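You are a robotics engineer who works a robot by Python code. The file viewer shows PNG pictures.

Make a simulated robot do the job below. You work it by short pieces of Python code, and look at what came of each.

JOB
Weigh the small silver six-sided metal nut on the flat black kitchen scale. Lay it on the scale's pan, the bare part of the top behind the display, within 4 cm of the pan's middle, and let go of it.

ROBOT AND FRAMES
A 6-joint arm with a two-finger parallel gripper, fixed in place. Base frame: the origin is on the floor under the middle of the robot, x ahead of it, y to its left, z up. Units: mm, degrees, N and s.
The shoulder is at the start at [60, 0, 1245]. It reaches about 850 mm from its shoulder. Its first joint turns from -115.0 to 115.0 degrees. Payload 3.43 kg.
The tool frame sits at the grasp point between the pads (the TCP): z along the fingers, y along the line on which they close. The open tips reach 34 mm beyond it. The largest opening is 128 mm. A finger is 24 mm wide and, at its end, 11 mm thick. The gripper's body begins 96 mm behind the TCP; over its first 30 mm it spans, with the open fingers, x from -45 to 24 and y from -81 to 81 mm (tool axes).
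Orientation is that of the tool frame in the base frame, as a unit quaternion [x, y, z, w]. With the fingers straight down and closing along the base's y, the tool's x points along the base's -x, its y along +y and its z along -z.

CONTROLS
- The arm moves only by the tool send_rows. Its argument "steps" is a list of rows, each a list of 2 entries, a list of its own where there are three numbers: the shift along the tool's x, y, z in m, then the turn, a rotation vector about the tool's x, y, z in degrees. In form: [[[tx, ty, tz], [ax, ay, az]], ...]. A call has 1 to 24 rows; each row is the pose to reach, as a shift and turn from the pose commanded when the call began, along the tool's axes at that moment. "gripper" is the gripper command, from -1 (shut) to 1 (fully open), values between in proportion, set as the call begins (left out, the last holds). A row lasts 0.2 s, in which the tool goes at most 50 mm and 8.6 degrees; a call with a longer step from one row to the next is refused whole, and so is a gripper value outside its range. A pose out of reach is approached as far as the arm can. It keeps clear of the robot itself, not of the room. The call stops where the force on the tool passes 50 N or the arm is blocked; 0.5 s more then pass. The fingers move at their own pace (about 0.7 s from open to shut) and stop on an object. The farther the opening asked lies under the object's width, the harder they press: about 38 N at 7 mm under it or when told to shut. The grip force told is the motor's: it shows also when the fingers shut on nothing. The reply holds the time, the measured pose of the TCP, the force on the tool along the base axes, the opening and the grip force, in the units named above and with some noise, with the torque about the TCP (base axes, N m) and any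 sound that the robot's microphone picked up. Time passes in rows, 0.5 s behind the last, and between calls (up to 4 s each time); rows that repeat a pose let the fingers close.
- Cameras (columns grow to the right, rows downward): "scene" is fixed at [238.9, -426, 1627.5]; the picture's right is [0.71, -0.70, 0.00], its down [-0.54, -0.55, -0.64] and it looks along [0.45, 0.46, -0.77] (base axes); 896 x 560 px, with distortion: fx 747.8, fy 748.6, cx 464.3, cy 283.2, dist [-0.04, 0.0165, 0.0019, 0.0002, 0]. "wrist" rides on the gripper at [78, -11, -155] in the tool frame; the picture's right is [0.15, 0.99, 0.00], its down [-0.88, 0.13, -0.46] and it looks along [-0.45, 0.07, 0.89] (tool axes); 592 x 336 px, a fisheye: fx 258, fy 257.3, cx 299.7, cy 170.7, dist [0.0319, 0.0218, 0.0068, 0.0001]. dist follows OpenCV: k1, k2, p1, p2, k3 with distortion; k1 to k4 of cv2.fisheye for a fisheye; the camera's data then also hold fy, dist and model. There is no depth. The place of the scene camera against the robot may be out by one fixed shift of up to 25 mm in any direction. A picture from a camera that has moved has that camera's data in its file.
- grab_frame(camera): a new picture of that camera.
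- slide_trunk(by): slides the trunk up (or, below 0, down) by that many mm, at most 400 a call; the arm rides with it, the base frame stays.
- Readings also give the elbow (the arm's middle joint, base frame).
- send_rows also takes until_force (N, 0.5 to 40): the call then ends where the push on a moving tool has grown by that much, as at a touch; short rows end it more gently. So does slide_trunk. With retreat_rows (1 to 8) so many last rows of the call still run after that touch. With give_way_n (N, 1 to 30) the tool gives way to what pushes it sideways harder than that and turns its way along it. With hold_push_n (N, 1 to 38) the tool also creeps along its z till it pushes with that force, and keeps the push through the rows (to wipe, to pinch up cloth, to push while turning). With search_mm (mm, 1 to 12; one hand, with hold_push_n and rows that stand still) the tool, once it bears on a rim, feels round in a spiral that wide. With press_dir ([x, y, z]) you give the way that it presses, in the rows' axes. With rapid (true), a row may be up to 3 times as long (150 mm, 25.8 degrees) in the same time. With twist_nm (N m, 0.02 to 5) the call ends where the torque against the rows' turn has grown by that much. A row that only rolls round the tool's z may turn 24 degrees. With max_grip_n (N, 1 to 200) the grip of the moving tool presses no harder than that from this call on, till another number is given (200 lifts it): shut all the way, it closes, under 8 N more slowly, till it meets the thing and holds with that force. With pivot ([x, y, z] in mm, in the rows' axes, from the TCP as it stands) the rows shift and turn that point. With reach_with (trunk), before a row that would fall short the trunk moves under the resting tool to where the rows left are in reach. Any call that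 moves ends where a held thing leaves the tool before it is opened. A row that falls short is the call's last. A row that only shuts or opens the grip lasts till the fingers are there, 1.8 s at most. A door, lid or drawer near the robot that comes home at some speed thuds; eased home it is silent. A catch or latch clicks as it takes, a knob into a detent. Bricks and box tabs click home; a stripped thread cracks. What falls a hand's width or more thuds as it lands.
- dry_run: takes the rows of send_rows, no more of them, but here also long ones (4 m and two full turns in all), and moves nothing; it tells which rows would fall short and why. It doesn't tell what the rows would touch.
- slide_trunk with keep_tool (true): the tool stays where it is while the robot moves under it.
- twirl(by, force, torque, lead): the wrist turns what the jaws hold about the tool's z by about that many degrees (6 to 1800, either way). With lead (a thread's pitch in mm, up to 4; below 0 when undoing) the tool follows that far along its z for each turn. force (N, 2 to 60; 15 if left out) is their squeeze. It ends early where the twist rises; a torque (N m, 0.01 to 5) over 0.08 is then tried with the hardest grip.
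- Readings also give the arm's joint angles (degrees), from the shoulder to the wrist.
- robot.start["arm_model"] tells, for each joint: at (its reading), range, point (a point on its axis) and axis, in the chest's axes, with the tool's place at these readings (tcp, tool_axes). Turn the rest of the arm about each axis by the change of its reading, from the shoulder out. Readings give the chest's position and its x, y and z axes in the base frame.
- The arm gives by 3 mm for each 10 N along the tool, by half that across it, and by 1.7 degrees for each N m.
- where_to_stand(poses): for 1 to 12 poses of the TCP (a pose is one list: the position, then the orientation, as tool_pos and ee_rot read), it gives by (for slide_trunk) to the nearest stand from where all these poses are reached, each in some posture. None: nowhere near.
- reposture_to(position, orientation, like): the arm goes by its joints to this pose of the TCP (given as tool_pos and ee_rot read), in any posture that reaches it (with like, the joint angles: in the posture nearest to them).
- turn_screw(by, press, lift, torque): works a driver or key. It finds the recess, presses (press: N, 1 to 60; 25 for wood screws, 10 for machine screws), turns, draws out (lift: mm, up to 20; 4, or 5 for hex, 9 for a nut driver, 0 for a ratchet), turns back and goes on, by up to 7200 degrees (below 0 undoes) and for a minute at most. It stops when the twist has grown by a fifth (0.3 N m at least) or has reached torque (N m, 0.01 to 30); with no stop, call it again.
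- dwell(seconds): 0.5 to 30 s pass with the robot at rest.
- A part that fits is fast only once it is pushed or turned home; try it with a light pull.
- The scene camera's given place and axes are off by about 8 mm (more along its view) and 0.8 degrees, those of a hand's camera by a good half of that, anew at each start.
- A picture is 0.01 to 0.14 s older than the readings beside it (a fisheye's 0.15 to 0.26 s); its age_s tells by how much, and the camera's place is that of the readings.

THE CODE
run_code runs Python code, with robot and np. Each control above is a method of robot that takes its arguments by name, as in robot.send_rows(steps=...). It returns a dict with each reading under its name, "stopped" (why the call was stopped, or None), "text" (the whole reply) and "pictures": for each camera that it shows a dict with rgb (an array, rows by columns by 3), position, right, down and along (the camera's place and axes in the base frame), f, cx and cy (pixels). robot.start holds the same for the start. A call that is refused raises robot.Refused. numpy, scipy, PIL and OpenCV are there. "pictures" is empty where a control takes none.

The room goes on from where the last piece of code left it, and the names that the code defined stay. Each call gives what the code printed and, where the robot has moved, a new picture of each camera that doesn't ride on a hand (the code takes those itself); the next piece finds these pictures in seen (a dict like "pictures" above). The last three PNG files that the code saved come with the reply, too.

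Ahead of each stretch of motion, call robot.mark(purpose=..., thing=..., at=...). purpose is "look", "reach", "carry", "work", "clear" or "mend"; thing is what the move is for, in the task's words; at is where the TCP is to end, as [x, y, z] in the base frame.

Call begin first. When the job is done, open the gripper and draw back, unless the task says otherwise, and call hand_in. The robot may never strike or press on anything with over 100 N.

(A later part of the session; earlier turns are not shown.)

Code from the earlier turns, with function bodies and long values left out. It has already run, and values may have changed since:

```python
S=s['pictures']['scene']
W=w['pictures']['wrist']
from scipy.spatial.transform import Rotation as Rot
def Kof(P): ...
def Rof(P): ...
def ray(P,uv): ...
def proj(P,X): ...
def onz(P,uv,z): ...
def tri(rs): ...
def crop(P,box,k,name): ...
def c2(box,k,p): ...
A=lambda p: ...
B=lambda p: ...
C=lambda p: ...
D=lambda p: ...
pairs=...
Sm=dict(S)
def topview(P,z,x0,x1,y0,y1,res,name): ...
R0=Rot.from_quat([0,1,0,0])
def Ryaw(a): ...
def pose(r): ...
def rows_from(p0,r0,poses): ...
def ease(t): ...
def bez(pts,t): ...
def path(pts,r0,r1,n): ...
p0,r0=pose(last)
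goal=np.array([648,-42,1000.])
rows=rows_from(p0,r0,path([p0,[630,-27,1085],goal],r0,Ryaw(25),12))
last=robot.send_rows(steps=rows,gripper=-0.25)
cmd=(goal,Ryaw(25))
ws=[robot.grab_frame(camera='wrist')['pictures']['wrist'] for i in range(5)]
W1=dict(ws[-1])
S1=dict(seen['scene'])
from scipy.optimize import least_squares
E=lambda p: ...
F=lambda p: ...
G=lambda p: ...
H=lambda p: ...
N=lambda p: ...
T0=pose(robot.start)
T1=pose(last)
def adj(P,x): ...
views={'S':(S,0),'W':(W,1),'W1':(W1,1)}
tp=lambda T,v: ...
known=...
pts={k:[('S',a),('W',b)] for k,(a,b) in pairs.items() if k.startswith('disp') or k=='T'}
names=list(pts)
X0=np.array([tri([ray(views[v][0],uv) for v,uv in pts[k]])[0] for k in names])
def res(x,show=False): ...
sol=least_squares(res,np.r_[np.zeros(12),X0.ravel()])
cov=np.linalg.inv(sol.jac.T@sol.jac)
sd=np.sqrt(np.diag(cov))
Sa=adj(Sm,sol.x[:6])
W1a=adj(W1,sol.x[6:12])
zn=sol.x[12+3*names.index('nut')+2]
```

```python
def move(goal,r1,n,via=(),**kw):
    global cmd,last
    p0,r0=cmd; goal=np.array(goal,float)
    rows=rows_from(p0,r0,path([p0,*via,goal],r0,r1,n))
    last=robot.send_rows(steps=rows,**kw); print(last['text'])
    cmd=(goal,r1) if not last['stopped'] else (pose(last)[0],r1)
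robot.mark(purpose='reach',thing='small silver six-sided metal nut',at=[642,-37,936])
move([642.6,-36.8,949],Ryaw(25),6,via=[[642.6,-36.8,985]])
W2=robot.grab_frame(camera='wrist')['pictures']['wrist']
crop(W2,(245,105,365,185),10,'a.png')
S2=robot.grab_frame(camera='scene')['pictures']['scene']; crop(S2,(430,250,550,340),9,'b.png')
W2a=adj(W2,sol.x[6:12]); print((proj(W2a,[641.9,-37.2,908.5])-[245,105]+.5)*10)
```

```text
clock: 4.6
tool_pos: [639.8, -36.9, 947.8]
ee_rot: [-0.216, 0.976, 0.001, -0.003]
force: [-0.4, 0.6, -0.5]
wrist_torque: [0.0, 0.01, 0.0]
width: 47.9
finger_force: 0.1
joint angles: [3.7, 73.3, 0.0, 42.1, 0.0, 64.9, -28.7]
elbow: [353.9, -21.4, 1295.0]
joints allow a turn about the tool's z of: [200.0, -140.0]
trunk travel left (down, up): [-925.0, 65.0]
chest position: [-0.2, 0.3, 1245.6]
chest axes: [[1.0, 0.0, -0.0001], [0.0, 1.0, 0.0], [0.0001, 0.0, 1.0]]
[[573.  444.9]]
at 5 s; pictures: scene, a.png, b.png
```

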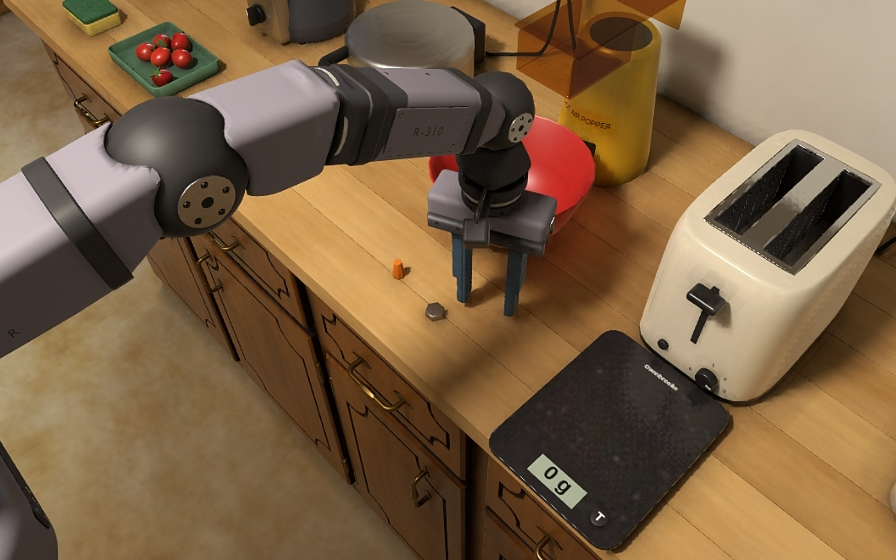

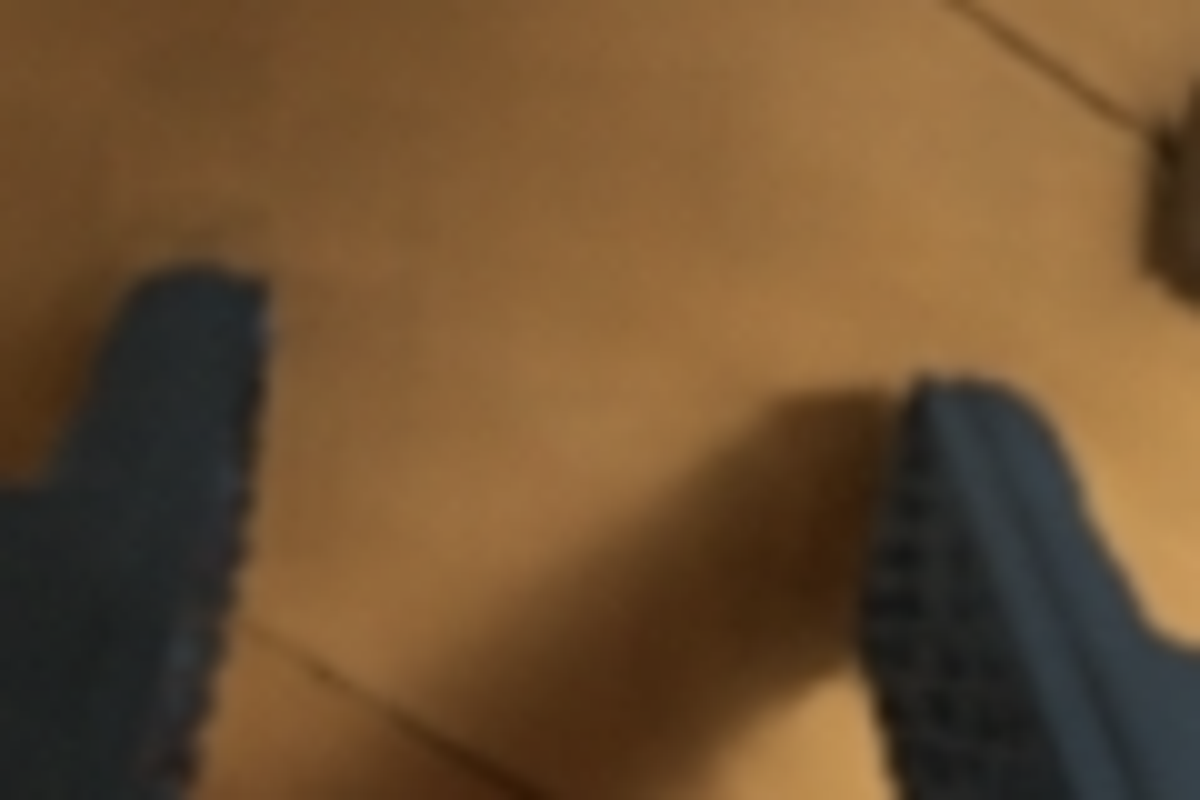

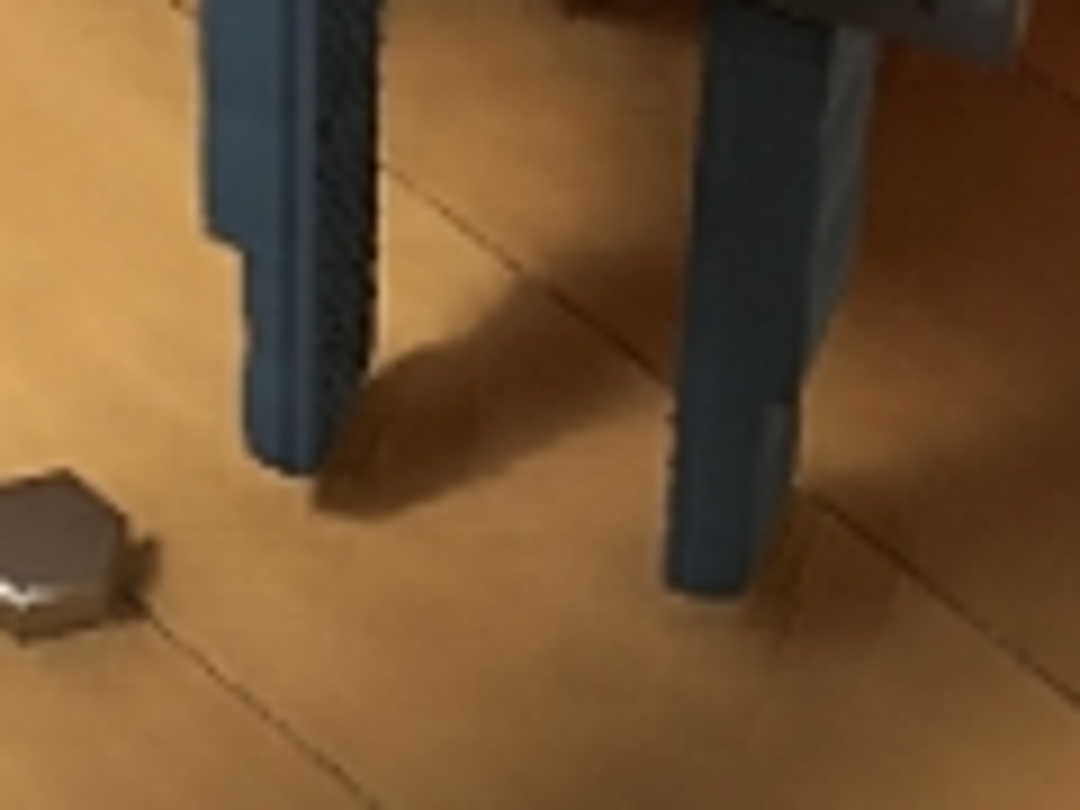

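```python
ws=[robot.grab_frame(camera='wrist')['pictures']['wrist'] for i in range(5)]
W2=dict(ws[-1]); W2['rgb']=np.mean([w['rgb'] for w in ws],0).astype(np.uint8)
S2=dict(S2); S2['rgb']=np.mean([robot.grab_frame(camera='scene')['pictures']['scene']['rgb'] for i in range(5)],0).astype(np.uint8)
W2a=adj(W2,sol.x[6:12]); S2a=adj(S2,sol.x[:6])
crop(W2,(0,0,592,336),2,'w.png')
topview(W2a,908.5,550,660,-50,60,0.14,'a.png');topview(S2a,908.5,550,660,-50,60,0.14,'b.png');
```

```text
at 5 s; pictures: w.png, a.png, b.png
```

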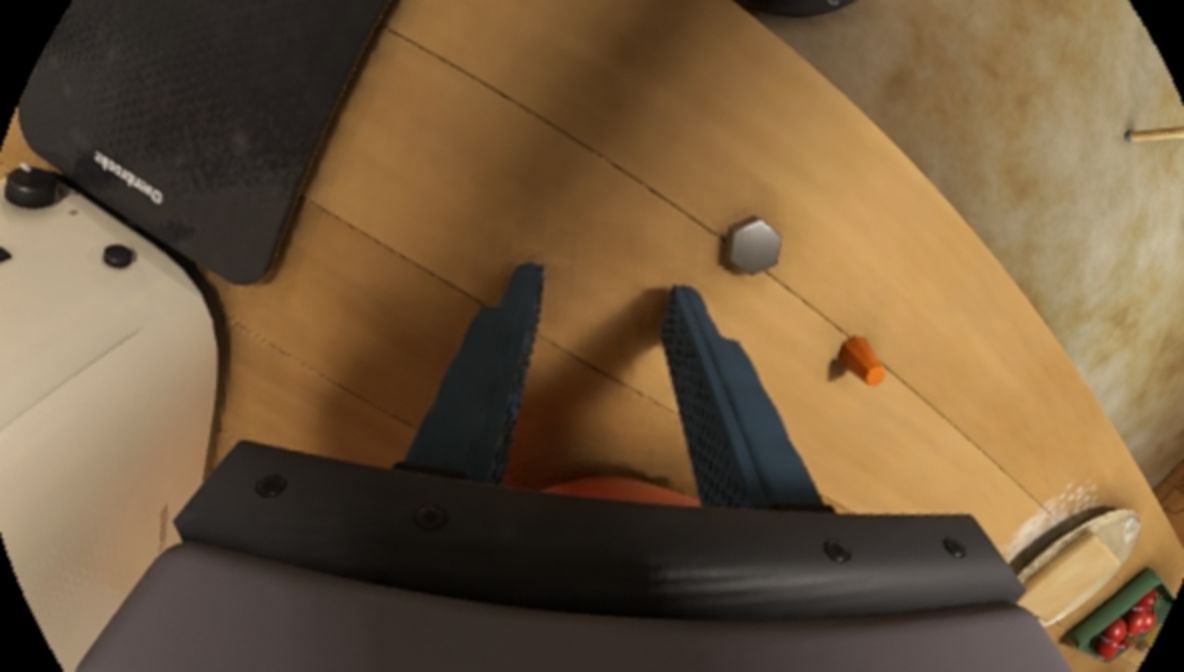

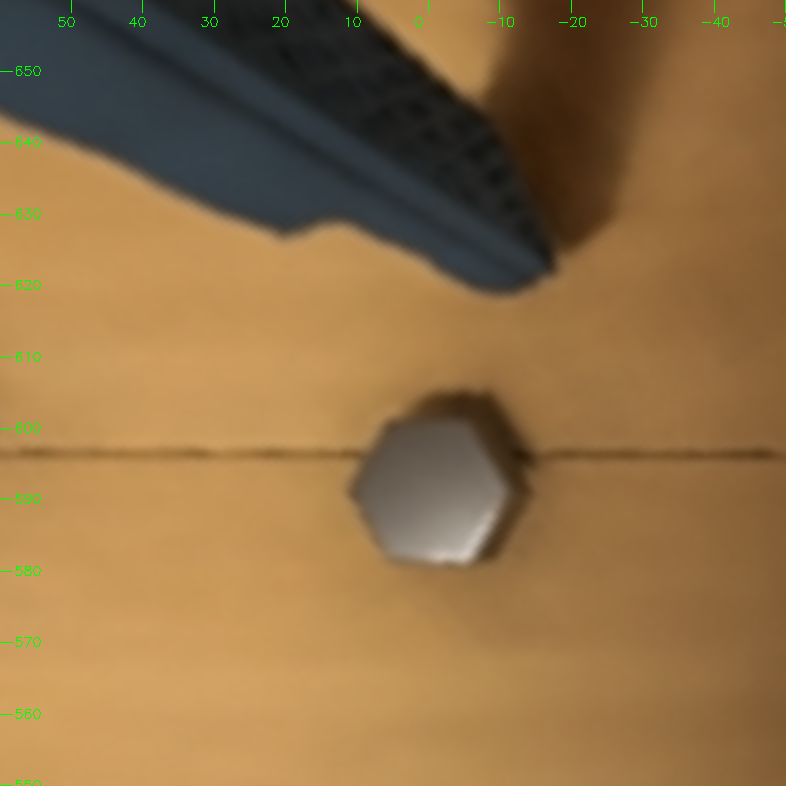

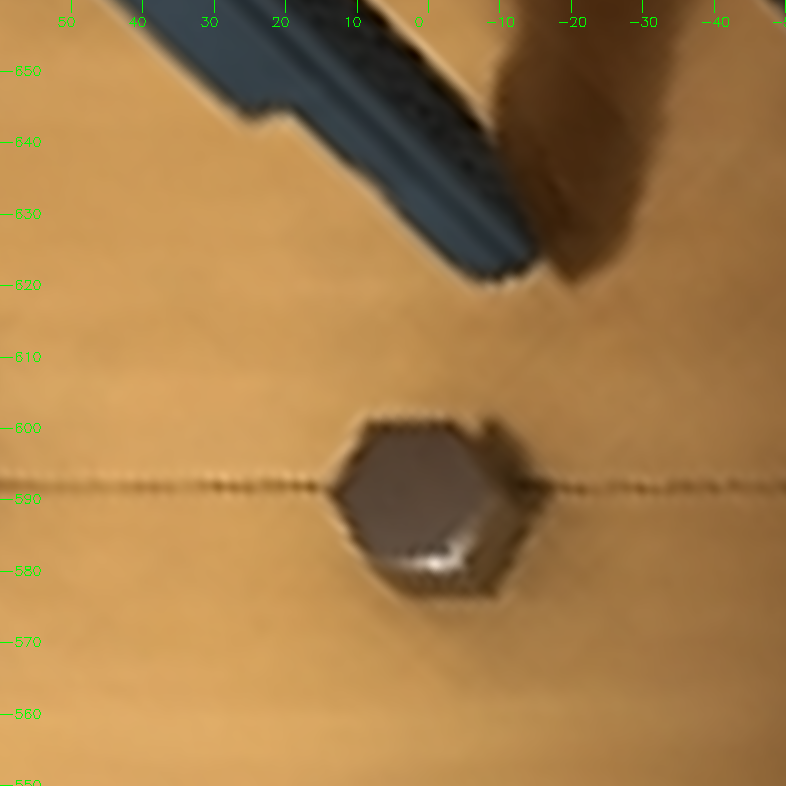

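```python
cmd=(pose(last)[0],Ryaw(25))
robot.mark(purpose='mend',thing='small silver six-sided metal nut',at=[591,0.5,948])
move([591,0.5,948],Ryaw(30),8,via=[[634,-32,975],[591,0.5,978]])
W3=robot.grab_frame(camera='wrist')['pictures']['wrist']
crop(W3,(245,105,365,185),10,'a.png')
S3=robot.grab_frame(camera='scene')['pictures']['scene']; crop(S3,(380,250,500,340),9,'b.png')
W3a=adj(W3,sol.x[6:12]); print((proj(W3a,[591,0.5,908.5])-[245,105]+.5)*10)
topview(W3a,908.5,555,625,-35,35,0.1,'c.png');
```

```text
clock: 6.4
tool_pos: [593.9, 0.9, 947.7]
ee_rot: [-0.258, 0.966, 0.001, 0.0]
force: [-0.2, 0.5, -0.1]
wrist_torque: [-0.02, 0.01, 0.0]
width: 47.9
finger_force: 0.0
joint angles: [0.0, 60.2, 0.0, 68.6, 0.1, 51.2, -30.0]
elbow: [337.7, 1.4, 1360.7]
joints allow a turn about the tool's z of: [200.0, -140.0]
trunk travel left (down, up): [-925.0, 65.0]
chest position: [-0.3, 0.3, 1245.6]
chest axes: [[1.0, 0.0, 0.0], [0.0, 1.0, 0.0], [0.0, 0.0, 1.0]]
[[608.2 412.8]]
at 6 s; pictures: scene, a.png, b.png, c.png
```

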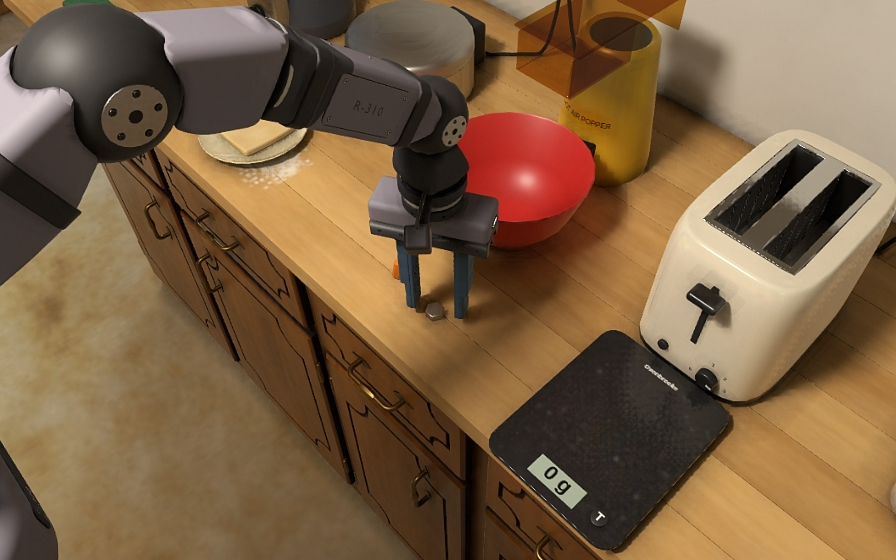

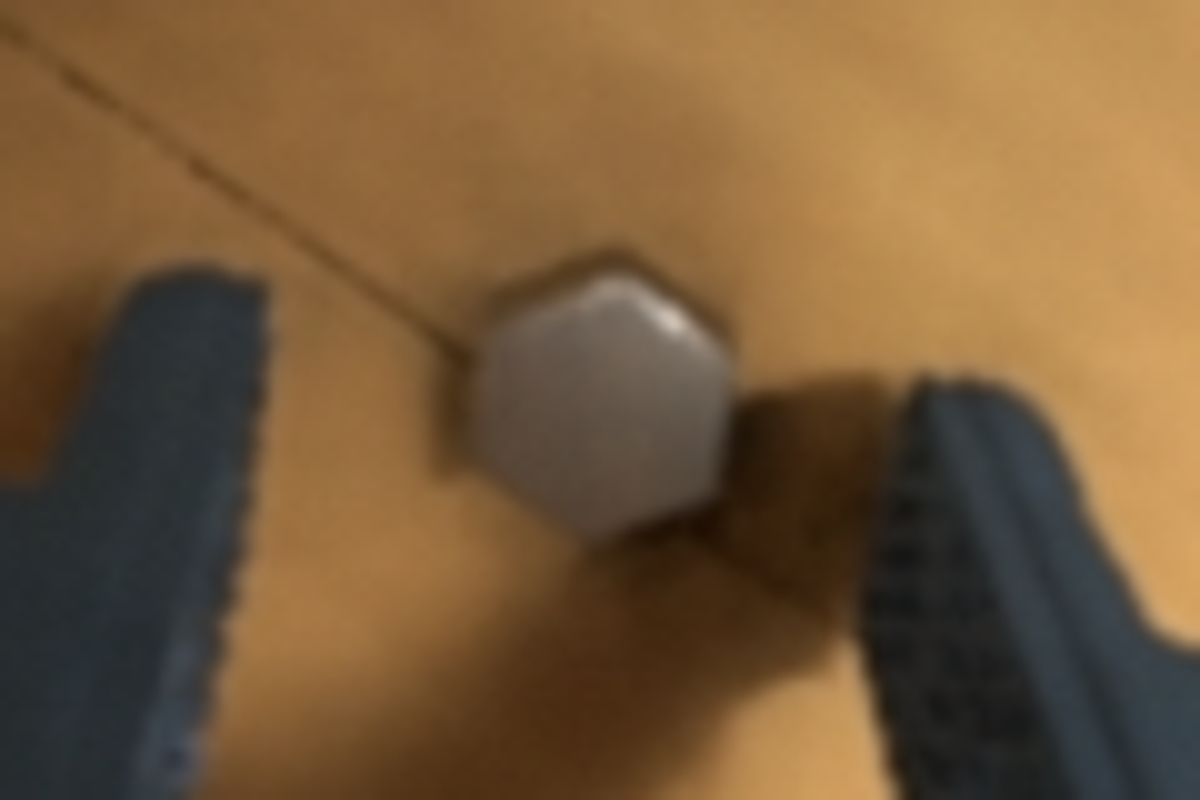

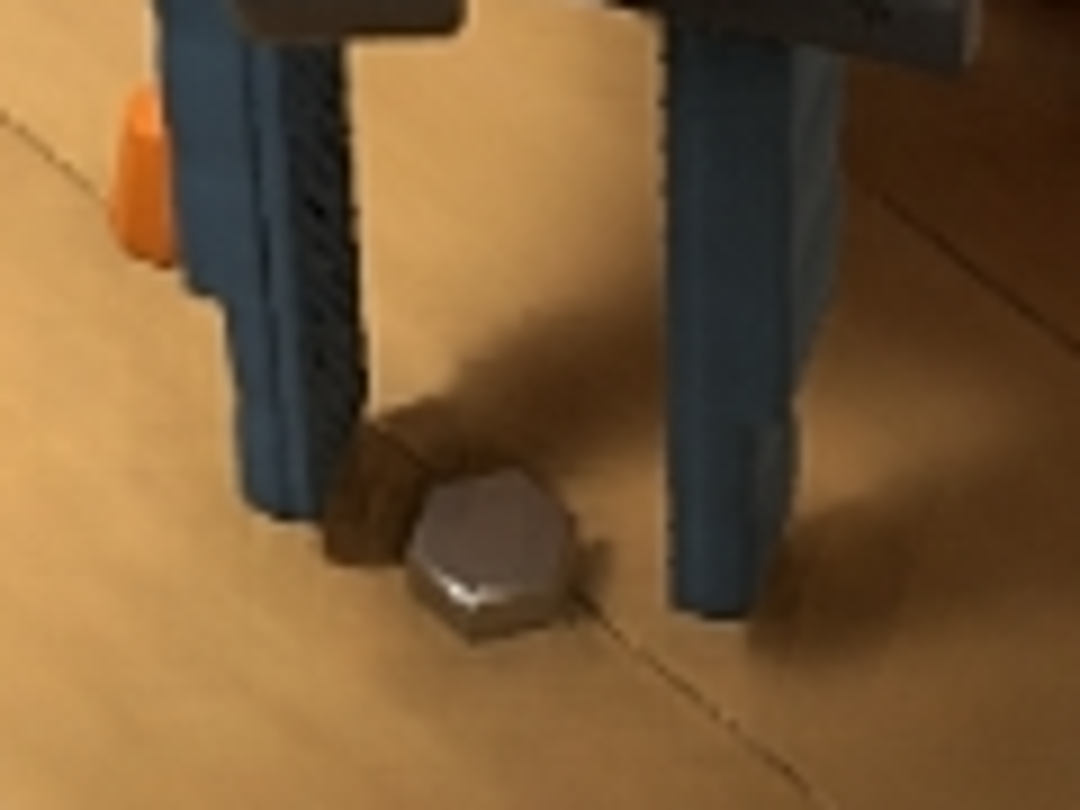

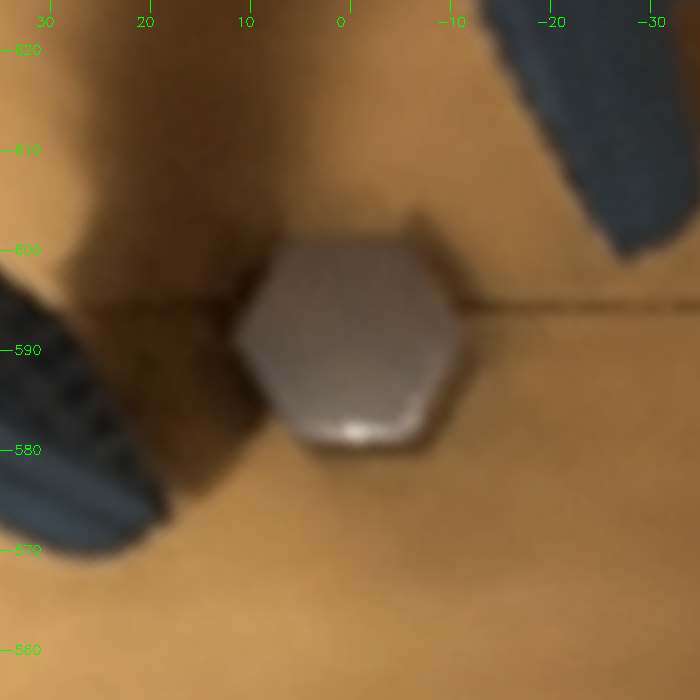

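```python
cmd=(pose(last)[0],Ryaw(30))
robot.mark(purpose='reach',thing='small silver six-sided metal nut',at=[591.5,0.3,934.5])
move([591.7,0.3,934.5],Ryaw(30),4,until_force=3)
W4=robot.grab_frame(camera='wrist')['pictures']['wrist']
crop(W4,(245,105,365,185),10,'a.png')
S4=robot.grab_frame(camera='scene')['pictures']['scene']; crop(S4,(380,250,500,340),9,'b.png')
```

```text
clock: 7.7
tool_pos: [590.8, 0.1, 936.3]
ee_rot: [-0.258, 0.966, 0.001, 0.0]
force: [0.0, 0.2, -0.2]
wrist_torque: [0.02, 0.03, 0.04]
width: 47.9
finger_force: 0.2
joint angles: [0.2, 61.3, 0.0, 69.2, 0.1, 49.6, -30.1]
elbow: [337.0, 2.5, 1357.8]
joints allow a turn about the tool's z of: [200.0, -140.0]
trunk travel left (down, up): [-925.0, 65.0]
chest position: [-0.3, 0.3, 1245.6]
chest axes: [[1.0, 0.0, 0.0], [0.0, 1.0, 0.0], [0.0, 0.0, 1.0]]
at 8 s; pictures: scene, a.png, b.png
```

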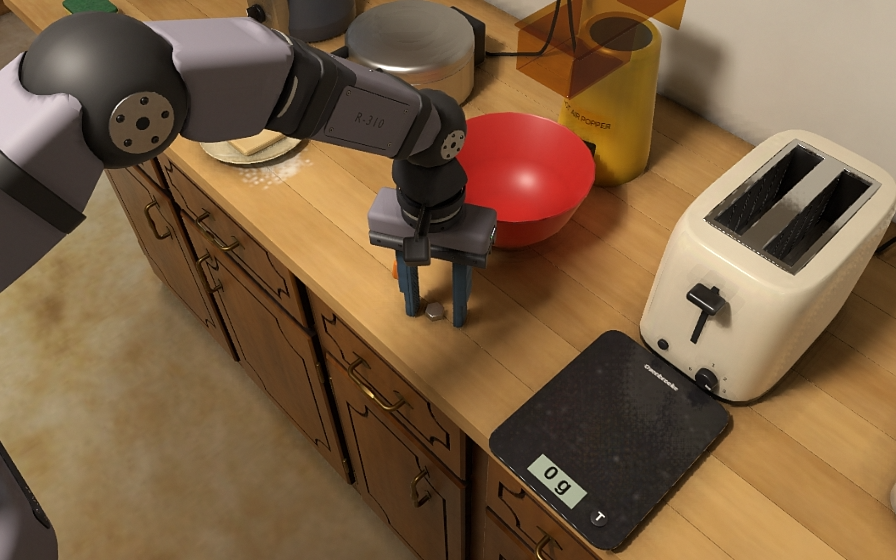

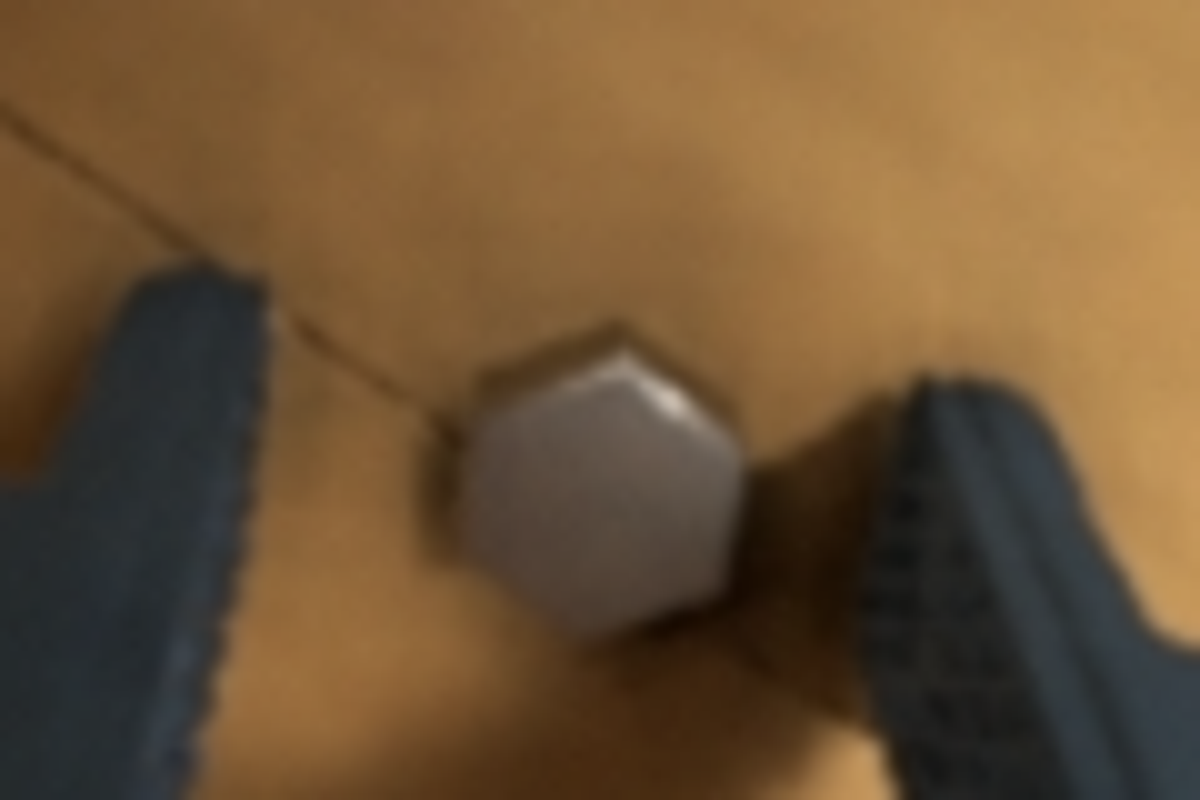

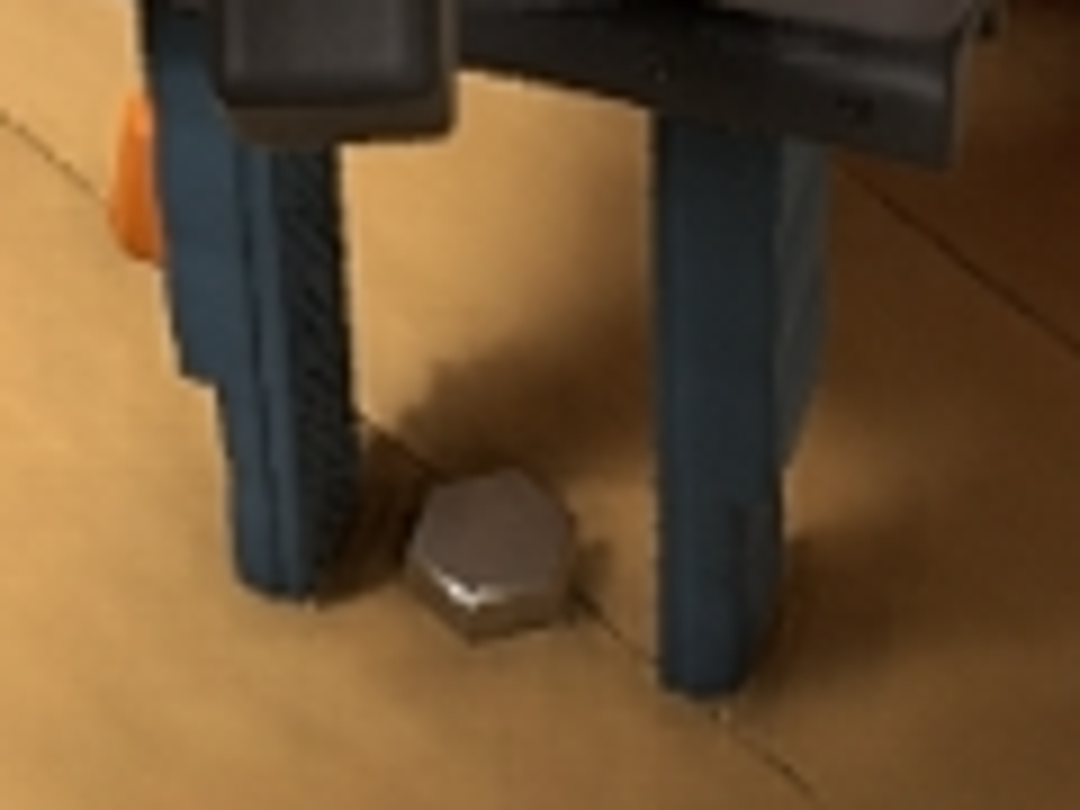

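```python
robot.mark(purpose='reach',thing='small silver six-sided metal nut',at=last['tool_pos'])
last=robot.send_rows(steps=[[[0,0,0],[0,0,0]]],gripper=-1,max_grip_n=20); print(last['text'])
W5=robot.grab_frame(camera='wrist')['pictures']['wrist']
crop(W5,(245,105,365,185),10,'a.png')
S5=robot.grab_frame(camera='scene')['pictures']['scene']; crop(S5,(380,250,500,340),9,'b.png')
topview(Sa,917,470,800,-400,-100,0.35,'c.png');
# toaster lever
print('lever',tri([ray(Sa,(706,297)),ray(adj(W,sol.x[6:12]),H((93,541)))]))
for z in (1060,1080,1100): print(z,onz(Sa,(706,218),z),onz(Sa,(794,273),z),onz(Sa,(690,220),z))
```

```text
clock: 9.2
tool_pos: [590.2, -1.5, 935.1]
ee_rot: [-0.258, 0.966, 0.001, 0.0]
force: [-0.3, -0.8, -0.3]
mean force: [-0.07, 0.14, 0.03]
wrist_torque: [0.04, 0.04, 0.04]
width: 22.9
finger_force: 18.2
joint angles: [0.1, 61.4, 0.0, 69.0, 0.1, 49.7, -30.1]
elbow: [339.5, -0.7, 1354.5]
joints allow a turn about the tool's z of: [200.0, -140.0]
trunk travel left (down, up): [-925.0, 65.0]
chest position: [-0.3, 0.3, 1245.6]
chest axes: [[1.0, 0.0, 0.0], [0.0, 1.0, 0.0], [0.0, 0.0, 1.0]]
lever (array([ 713.8, -260.2, 1056.7]), [2.2, 2.2])
1060 [ 804.6 -198.7 1060. ] [ 803.3 -304.2 1060. ] [ 789.8 -188.5 1060. ]
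1080 [ 784.3 -206.5 1080. ] [ 783.1 -308.4 1080. ] [ 770.1 -196.7 1080. ]
1100 [ 764.1 -214.4 1100. ] [ 762.9 -312.5 1100. ] [ 750.4 -205.  1100. ]
at 9 s; pictures: scene, a.png, b.png, c.png
```

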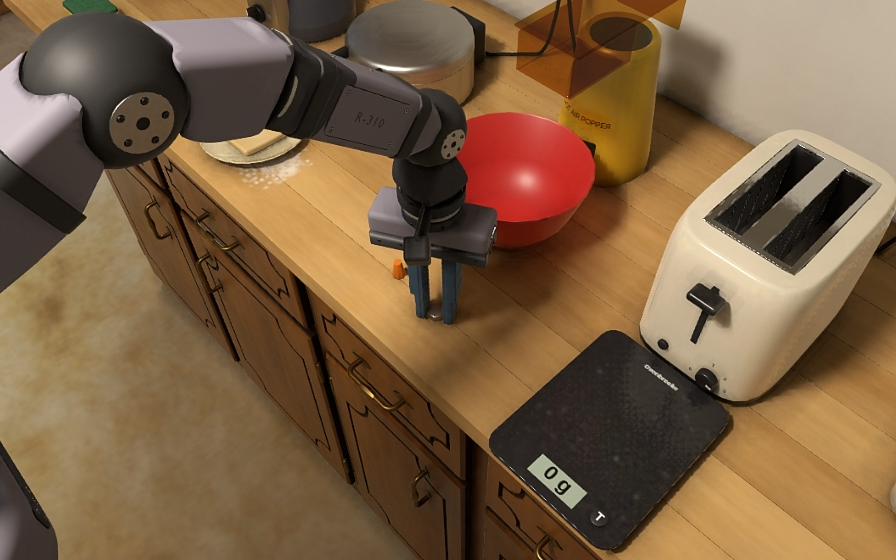

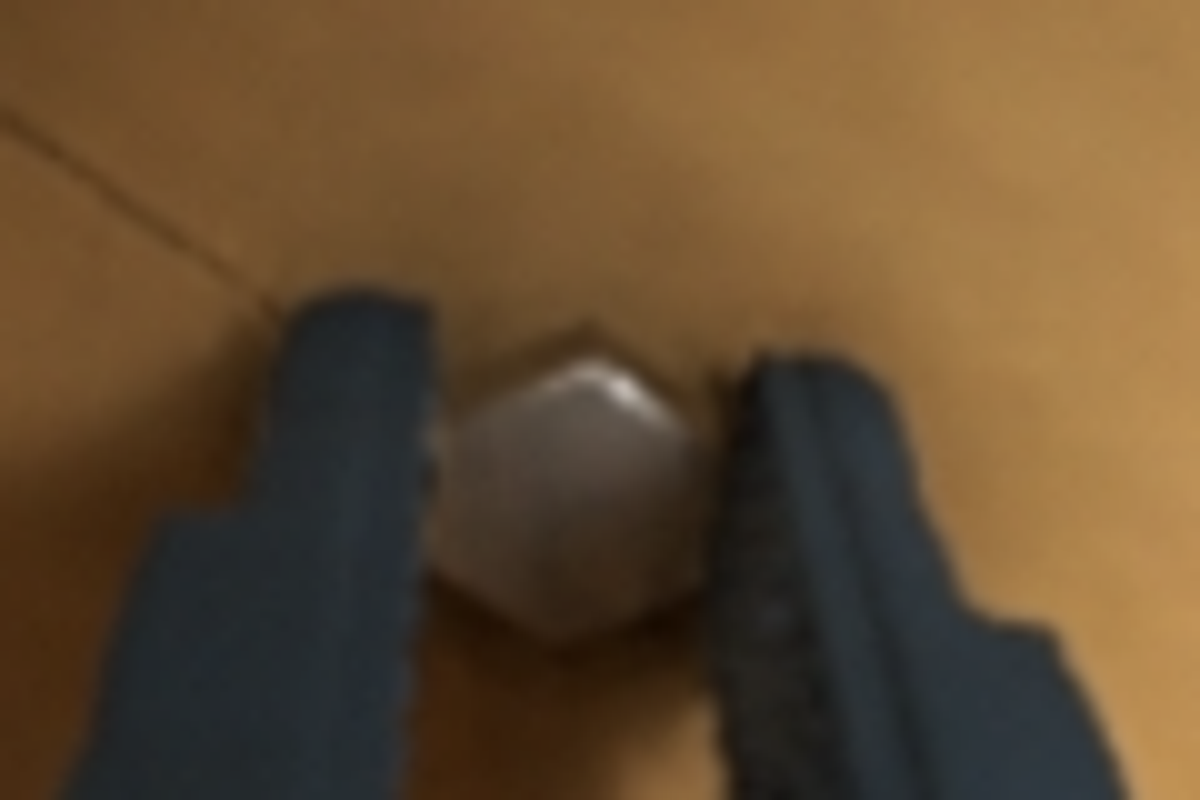

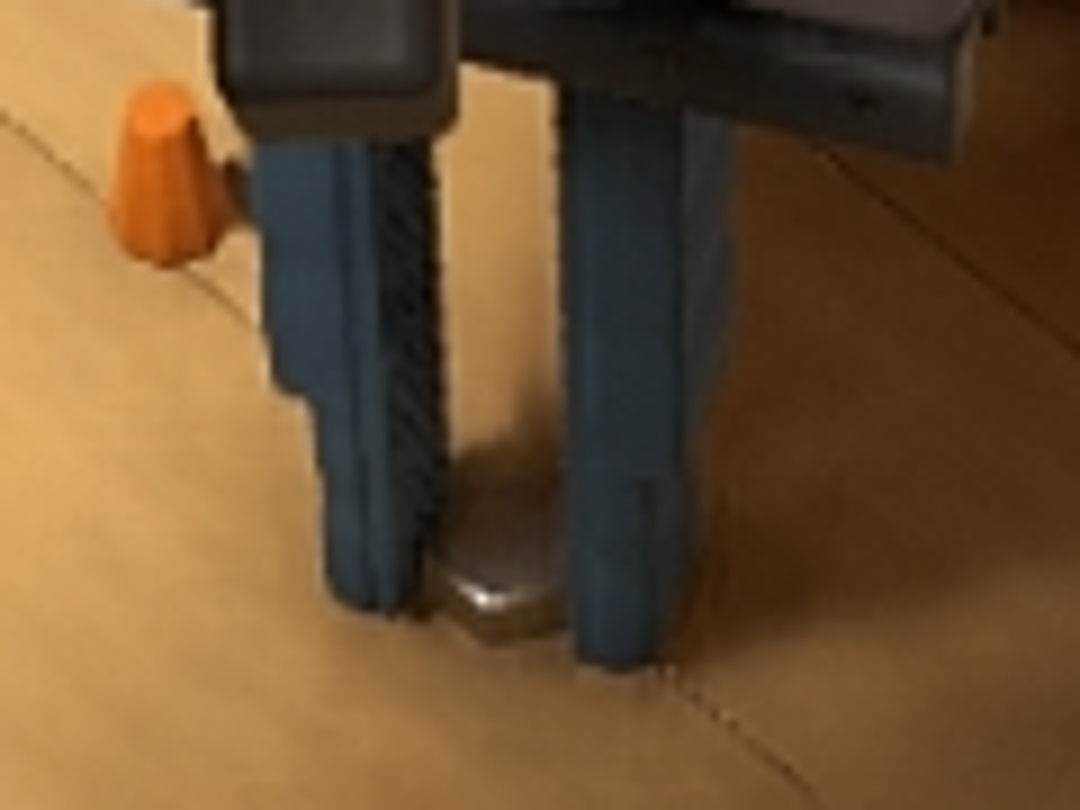

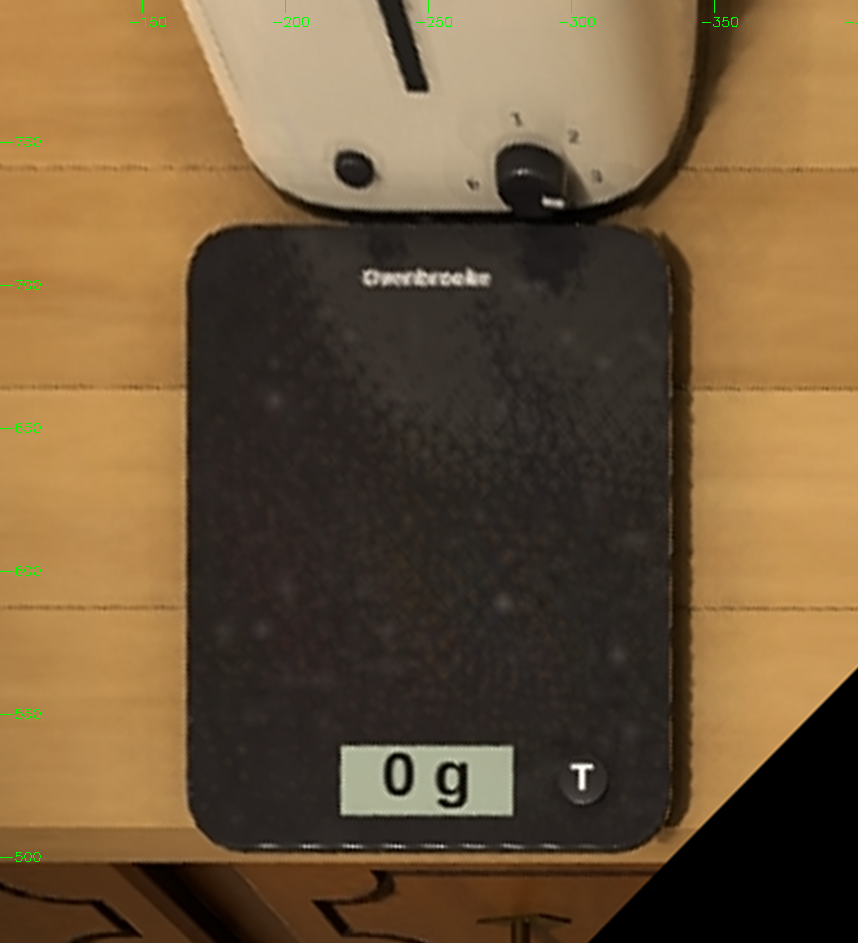

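```python
cmd=(np.array([590.6,-0.6,935.6]),Ryaw(30))
robot.mark(purpose='carry',thing='small silver six-sided metal nut',at=[627,-250,953])
goal=np.array([627,-250,965.]); via=[[590.6,-0.6,1015],[622,-250,1030]]
print(robot.dry_run(steps=rows_from(*cmd,path([cmd[0],*via,goal],cmd[1],Ryaw(0),14)))['text'])
move(goal,Ryaw(0),14,via=via)
W6=robot.grab_frame(camera='wrist')['pictures']['wrist']
crop(W6,(0,0,592,336),2,'a.png')
S6=robot.grab_frame(camera='scene')['pictures']['scene']; crop(S6,(470,250,780,560),3,'b.png')
```

```text
would fall short: row 11, 12, 13, 14 (row 11: the arm is stretched; short by 11.0 mm and 1.0 degrees; no clear posture reaches the last pose from here; it does with the tool turned by [-11.0, -11.0, 0.0] degrees about the base axes; with reach_with the robot looks for a place from which the rows are in reach)
clock: 11.9
tool_pos: [619.8, -228.6, 992.0]
ee_rot: [-0.034, 0.999, -0.001, -0.001]
force: [0.5, -0.7, 0.5]
wrist_torque: [-0.03, 0.0, 0.02]
width: 22.9
finger_force: 18.7
joint angles: [22.2, 81.9, 0.0, 16.4, -0.1, 81.7, -26.1]
elbow: [336.9, -112.7, 1253.6]
out of reach, approached as far as the arm can: row 11 (row 11: the arm is stretched; short by 5.0 mm and 0.0 degrees)
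joints allow a turn about the tool's z of: [190.0, -140.0]
trunk travel left (down, up): [-925.0, 65.0]
chest position: [-0.7, 0.6, 1245.6]
chest axes: [[1.0, 0.0, 0.0003], [0.0, 1.0, -0.0003], [-0.0003, 0.0003, 1.0]]
at 12 s; pictures: scene, a.png, b.png
```

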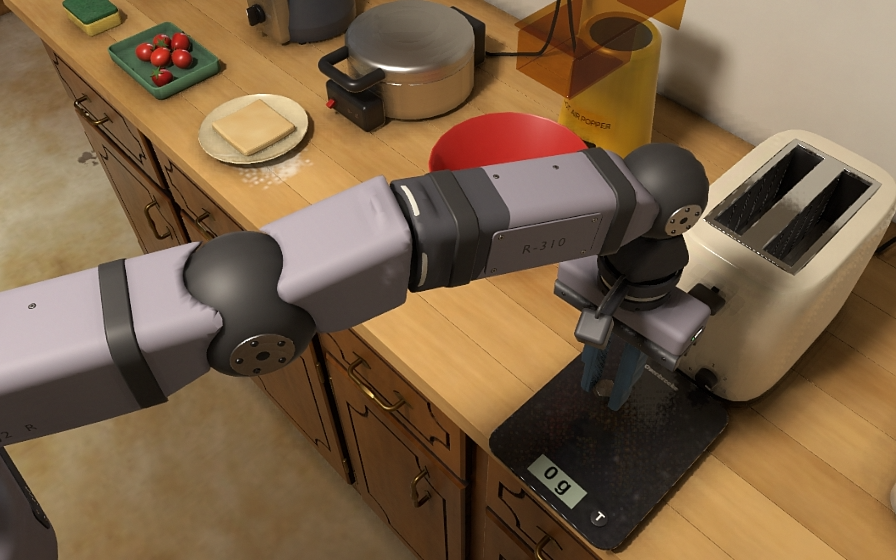

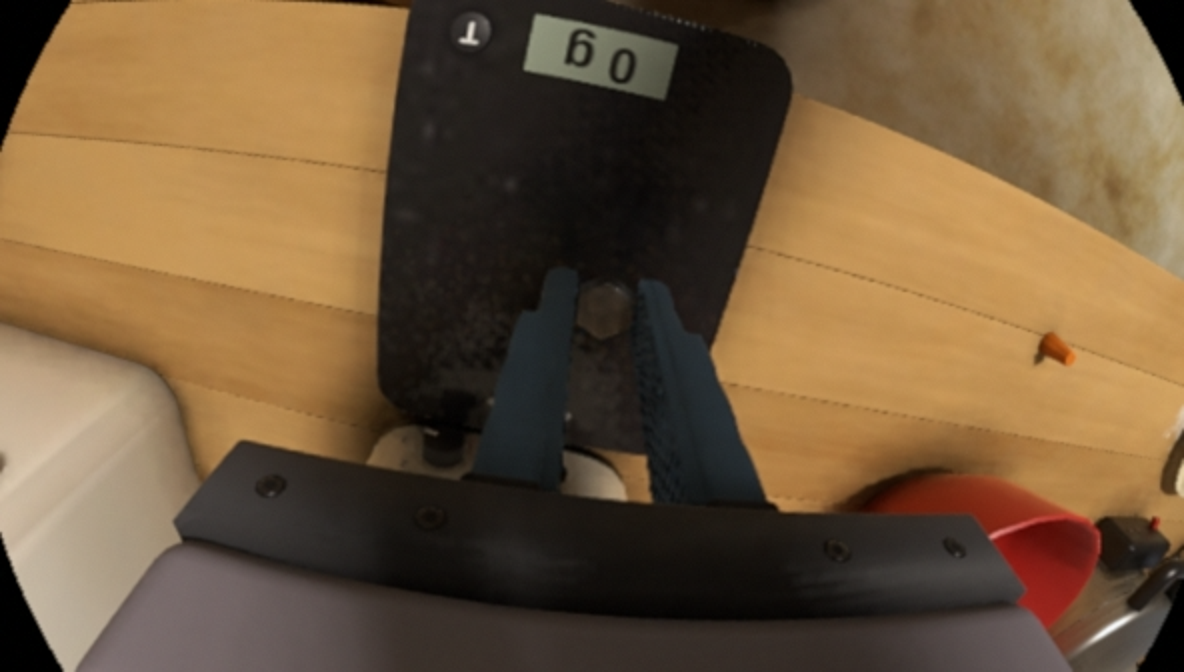

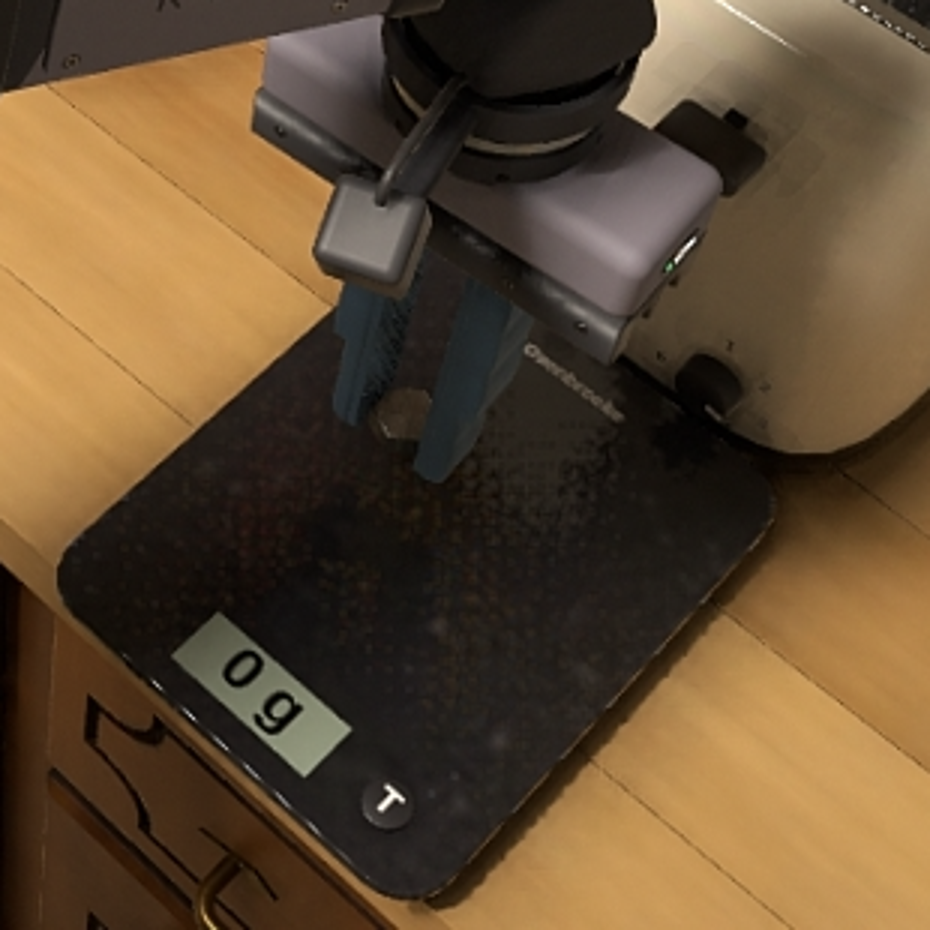

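```python
cmd=pose(last)
Rp=Rot.from_euler('y',-4,degrees=True)*Ryaw(0)
goal=np.array([622,-247,961.])
ps=path([cmd[0],[621,-245,985],goal],cmd[1],Rp,5)
print(robot.dry_run(steps=rows_from(*cmd,ps+[(np.array([622,-247,946.]),Rp)]))['text'])
W6a=adj(W6,sol.x[6:12]); topview(W6a,917,490,740,-360,-140,0.3,'a.png');
```

```text
every row is in reach
at 12 s; pictures: scene, a.png
```

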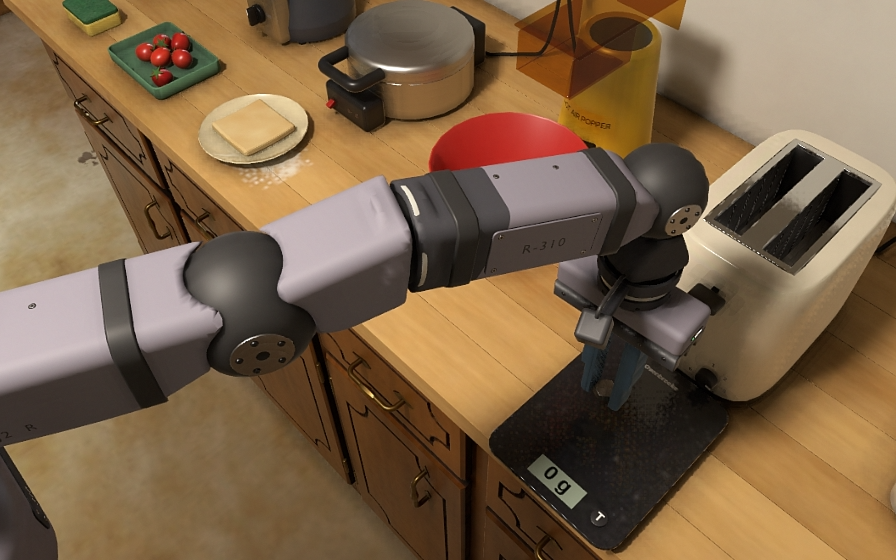

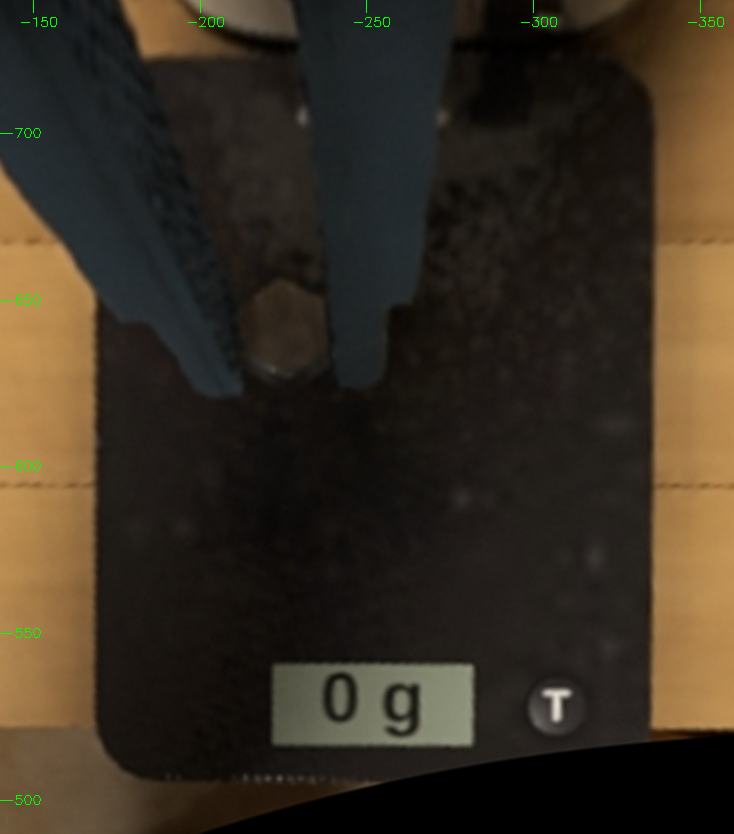

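```python
robot.mark(purpose='carry',thing='small silver six-sided metal nut',at=[622,-247,953])
ps=[(bez([cmd[0],[621,-246,980],goal],t),cmd[1]*Rot.from_rotvec((cmd[1].inv()*Rp).as_rotvec()*min(1,t*1.15))) for t in np.linspace(0,1,9)[1:]]
ps+=[(np.array([622,-247,z]),Rp) for z in np.arange(959,945,-1.5)]
rows=rows_from(*cmd,ps)
d=robot.dry_run(steps=rows)['text']; print(d)
if 'every row' in d:
    last=robot.send_rows(steps=rows,until_force=2); print(last['text'])
    W7=robot.grab_frame(camera='wrist')['pictures']['wrist']; crop(W7,(0,0,592,336),2,'a.png')
    S7=robot.grab_frame(camera='scene')['pictures']['scene']; crop(S7,(470,250,780,560),3,'b.png')
```

```text
every row is in reach
clock: 15.3
tool_pos: [623.8, -245.8, 954.4]
ee_rot: [0.001, 0.999, -0.001, 0.035]
force: [0.6, -0.3, 1.1]
wrist_torque: [-0.01, -0.01, -0.01]
width: 22.9
finger_force: 18.9
joint angles: [24.2, 80.2, 0.0, 26.7, 1.6, 69.5, -24.6]
elbow: [332.9, -126.4, 1259.9]
joints allow a turn about the tool's z of: [190.0, -140.0]
trunk travel left (down, up): [-923.0, 67.0]
chest position: [0.2, -0.3, 1242.6]
chest axes: [[1.0, 0.0, 0.0001], [0.0, 1.0, 0.0], [-0.0001, 0.0, 1.0]]
stopped in row 14: the force on the tool changed by as much as was asked; the commanded pose now lies on the row's line, as far along as the tool got
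at 15 s; pictures: scene, a.png, b.png
```

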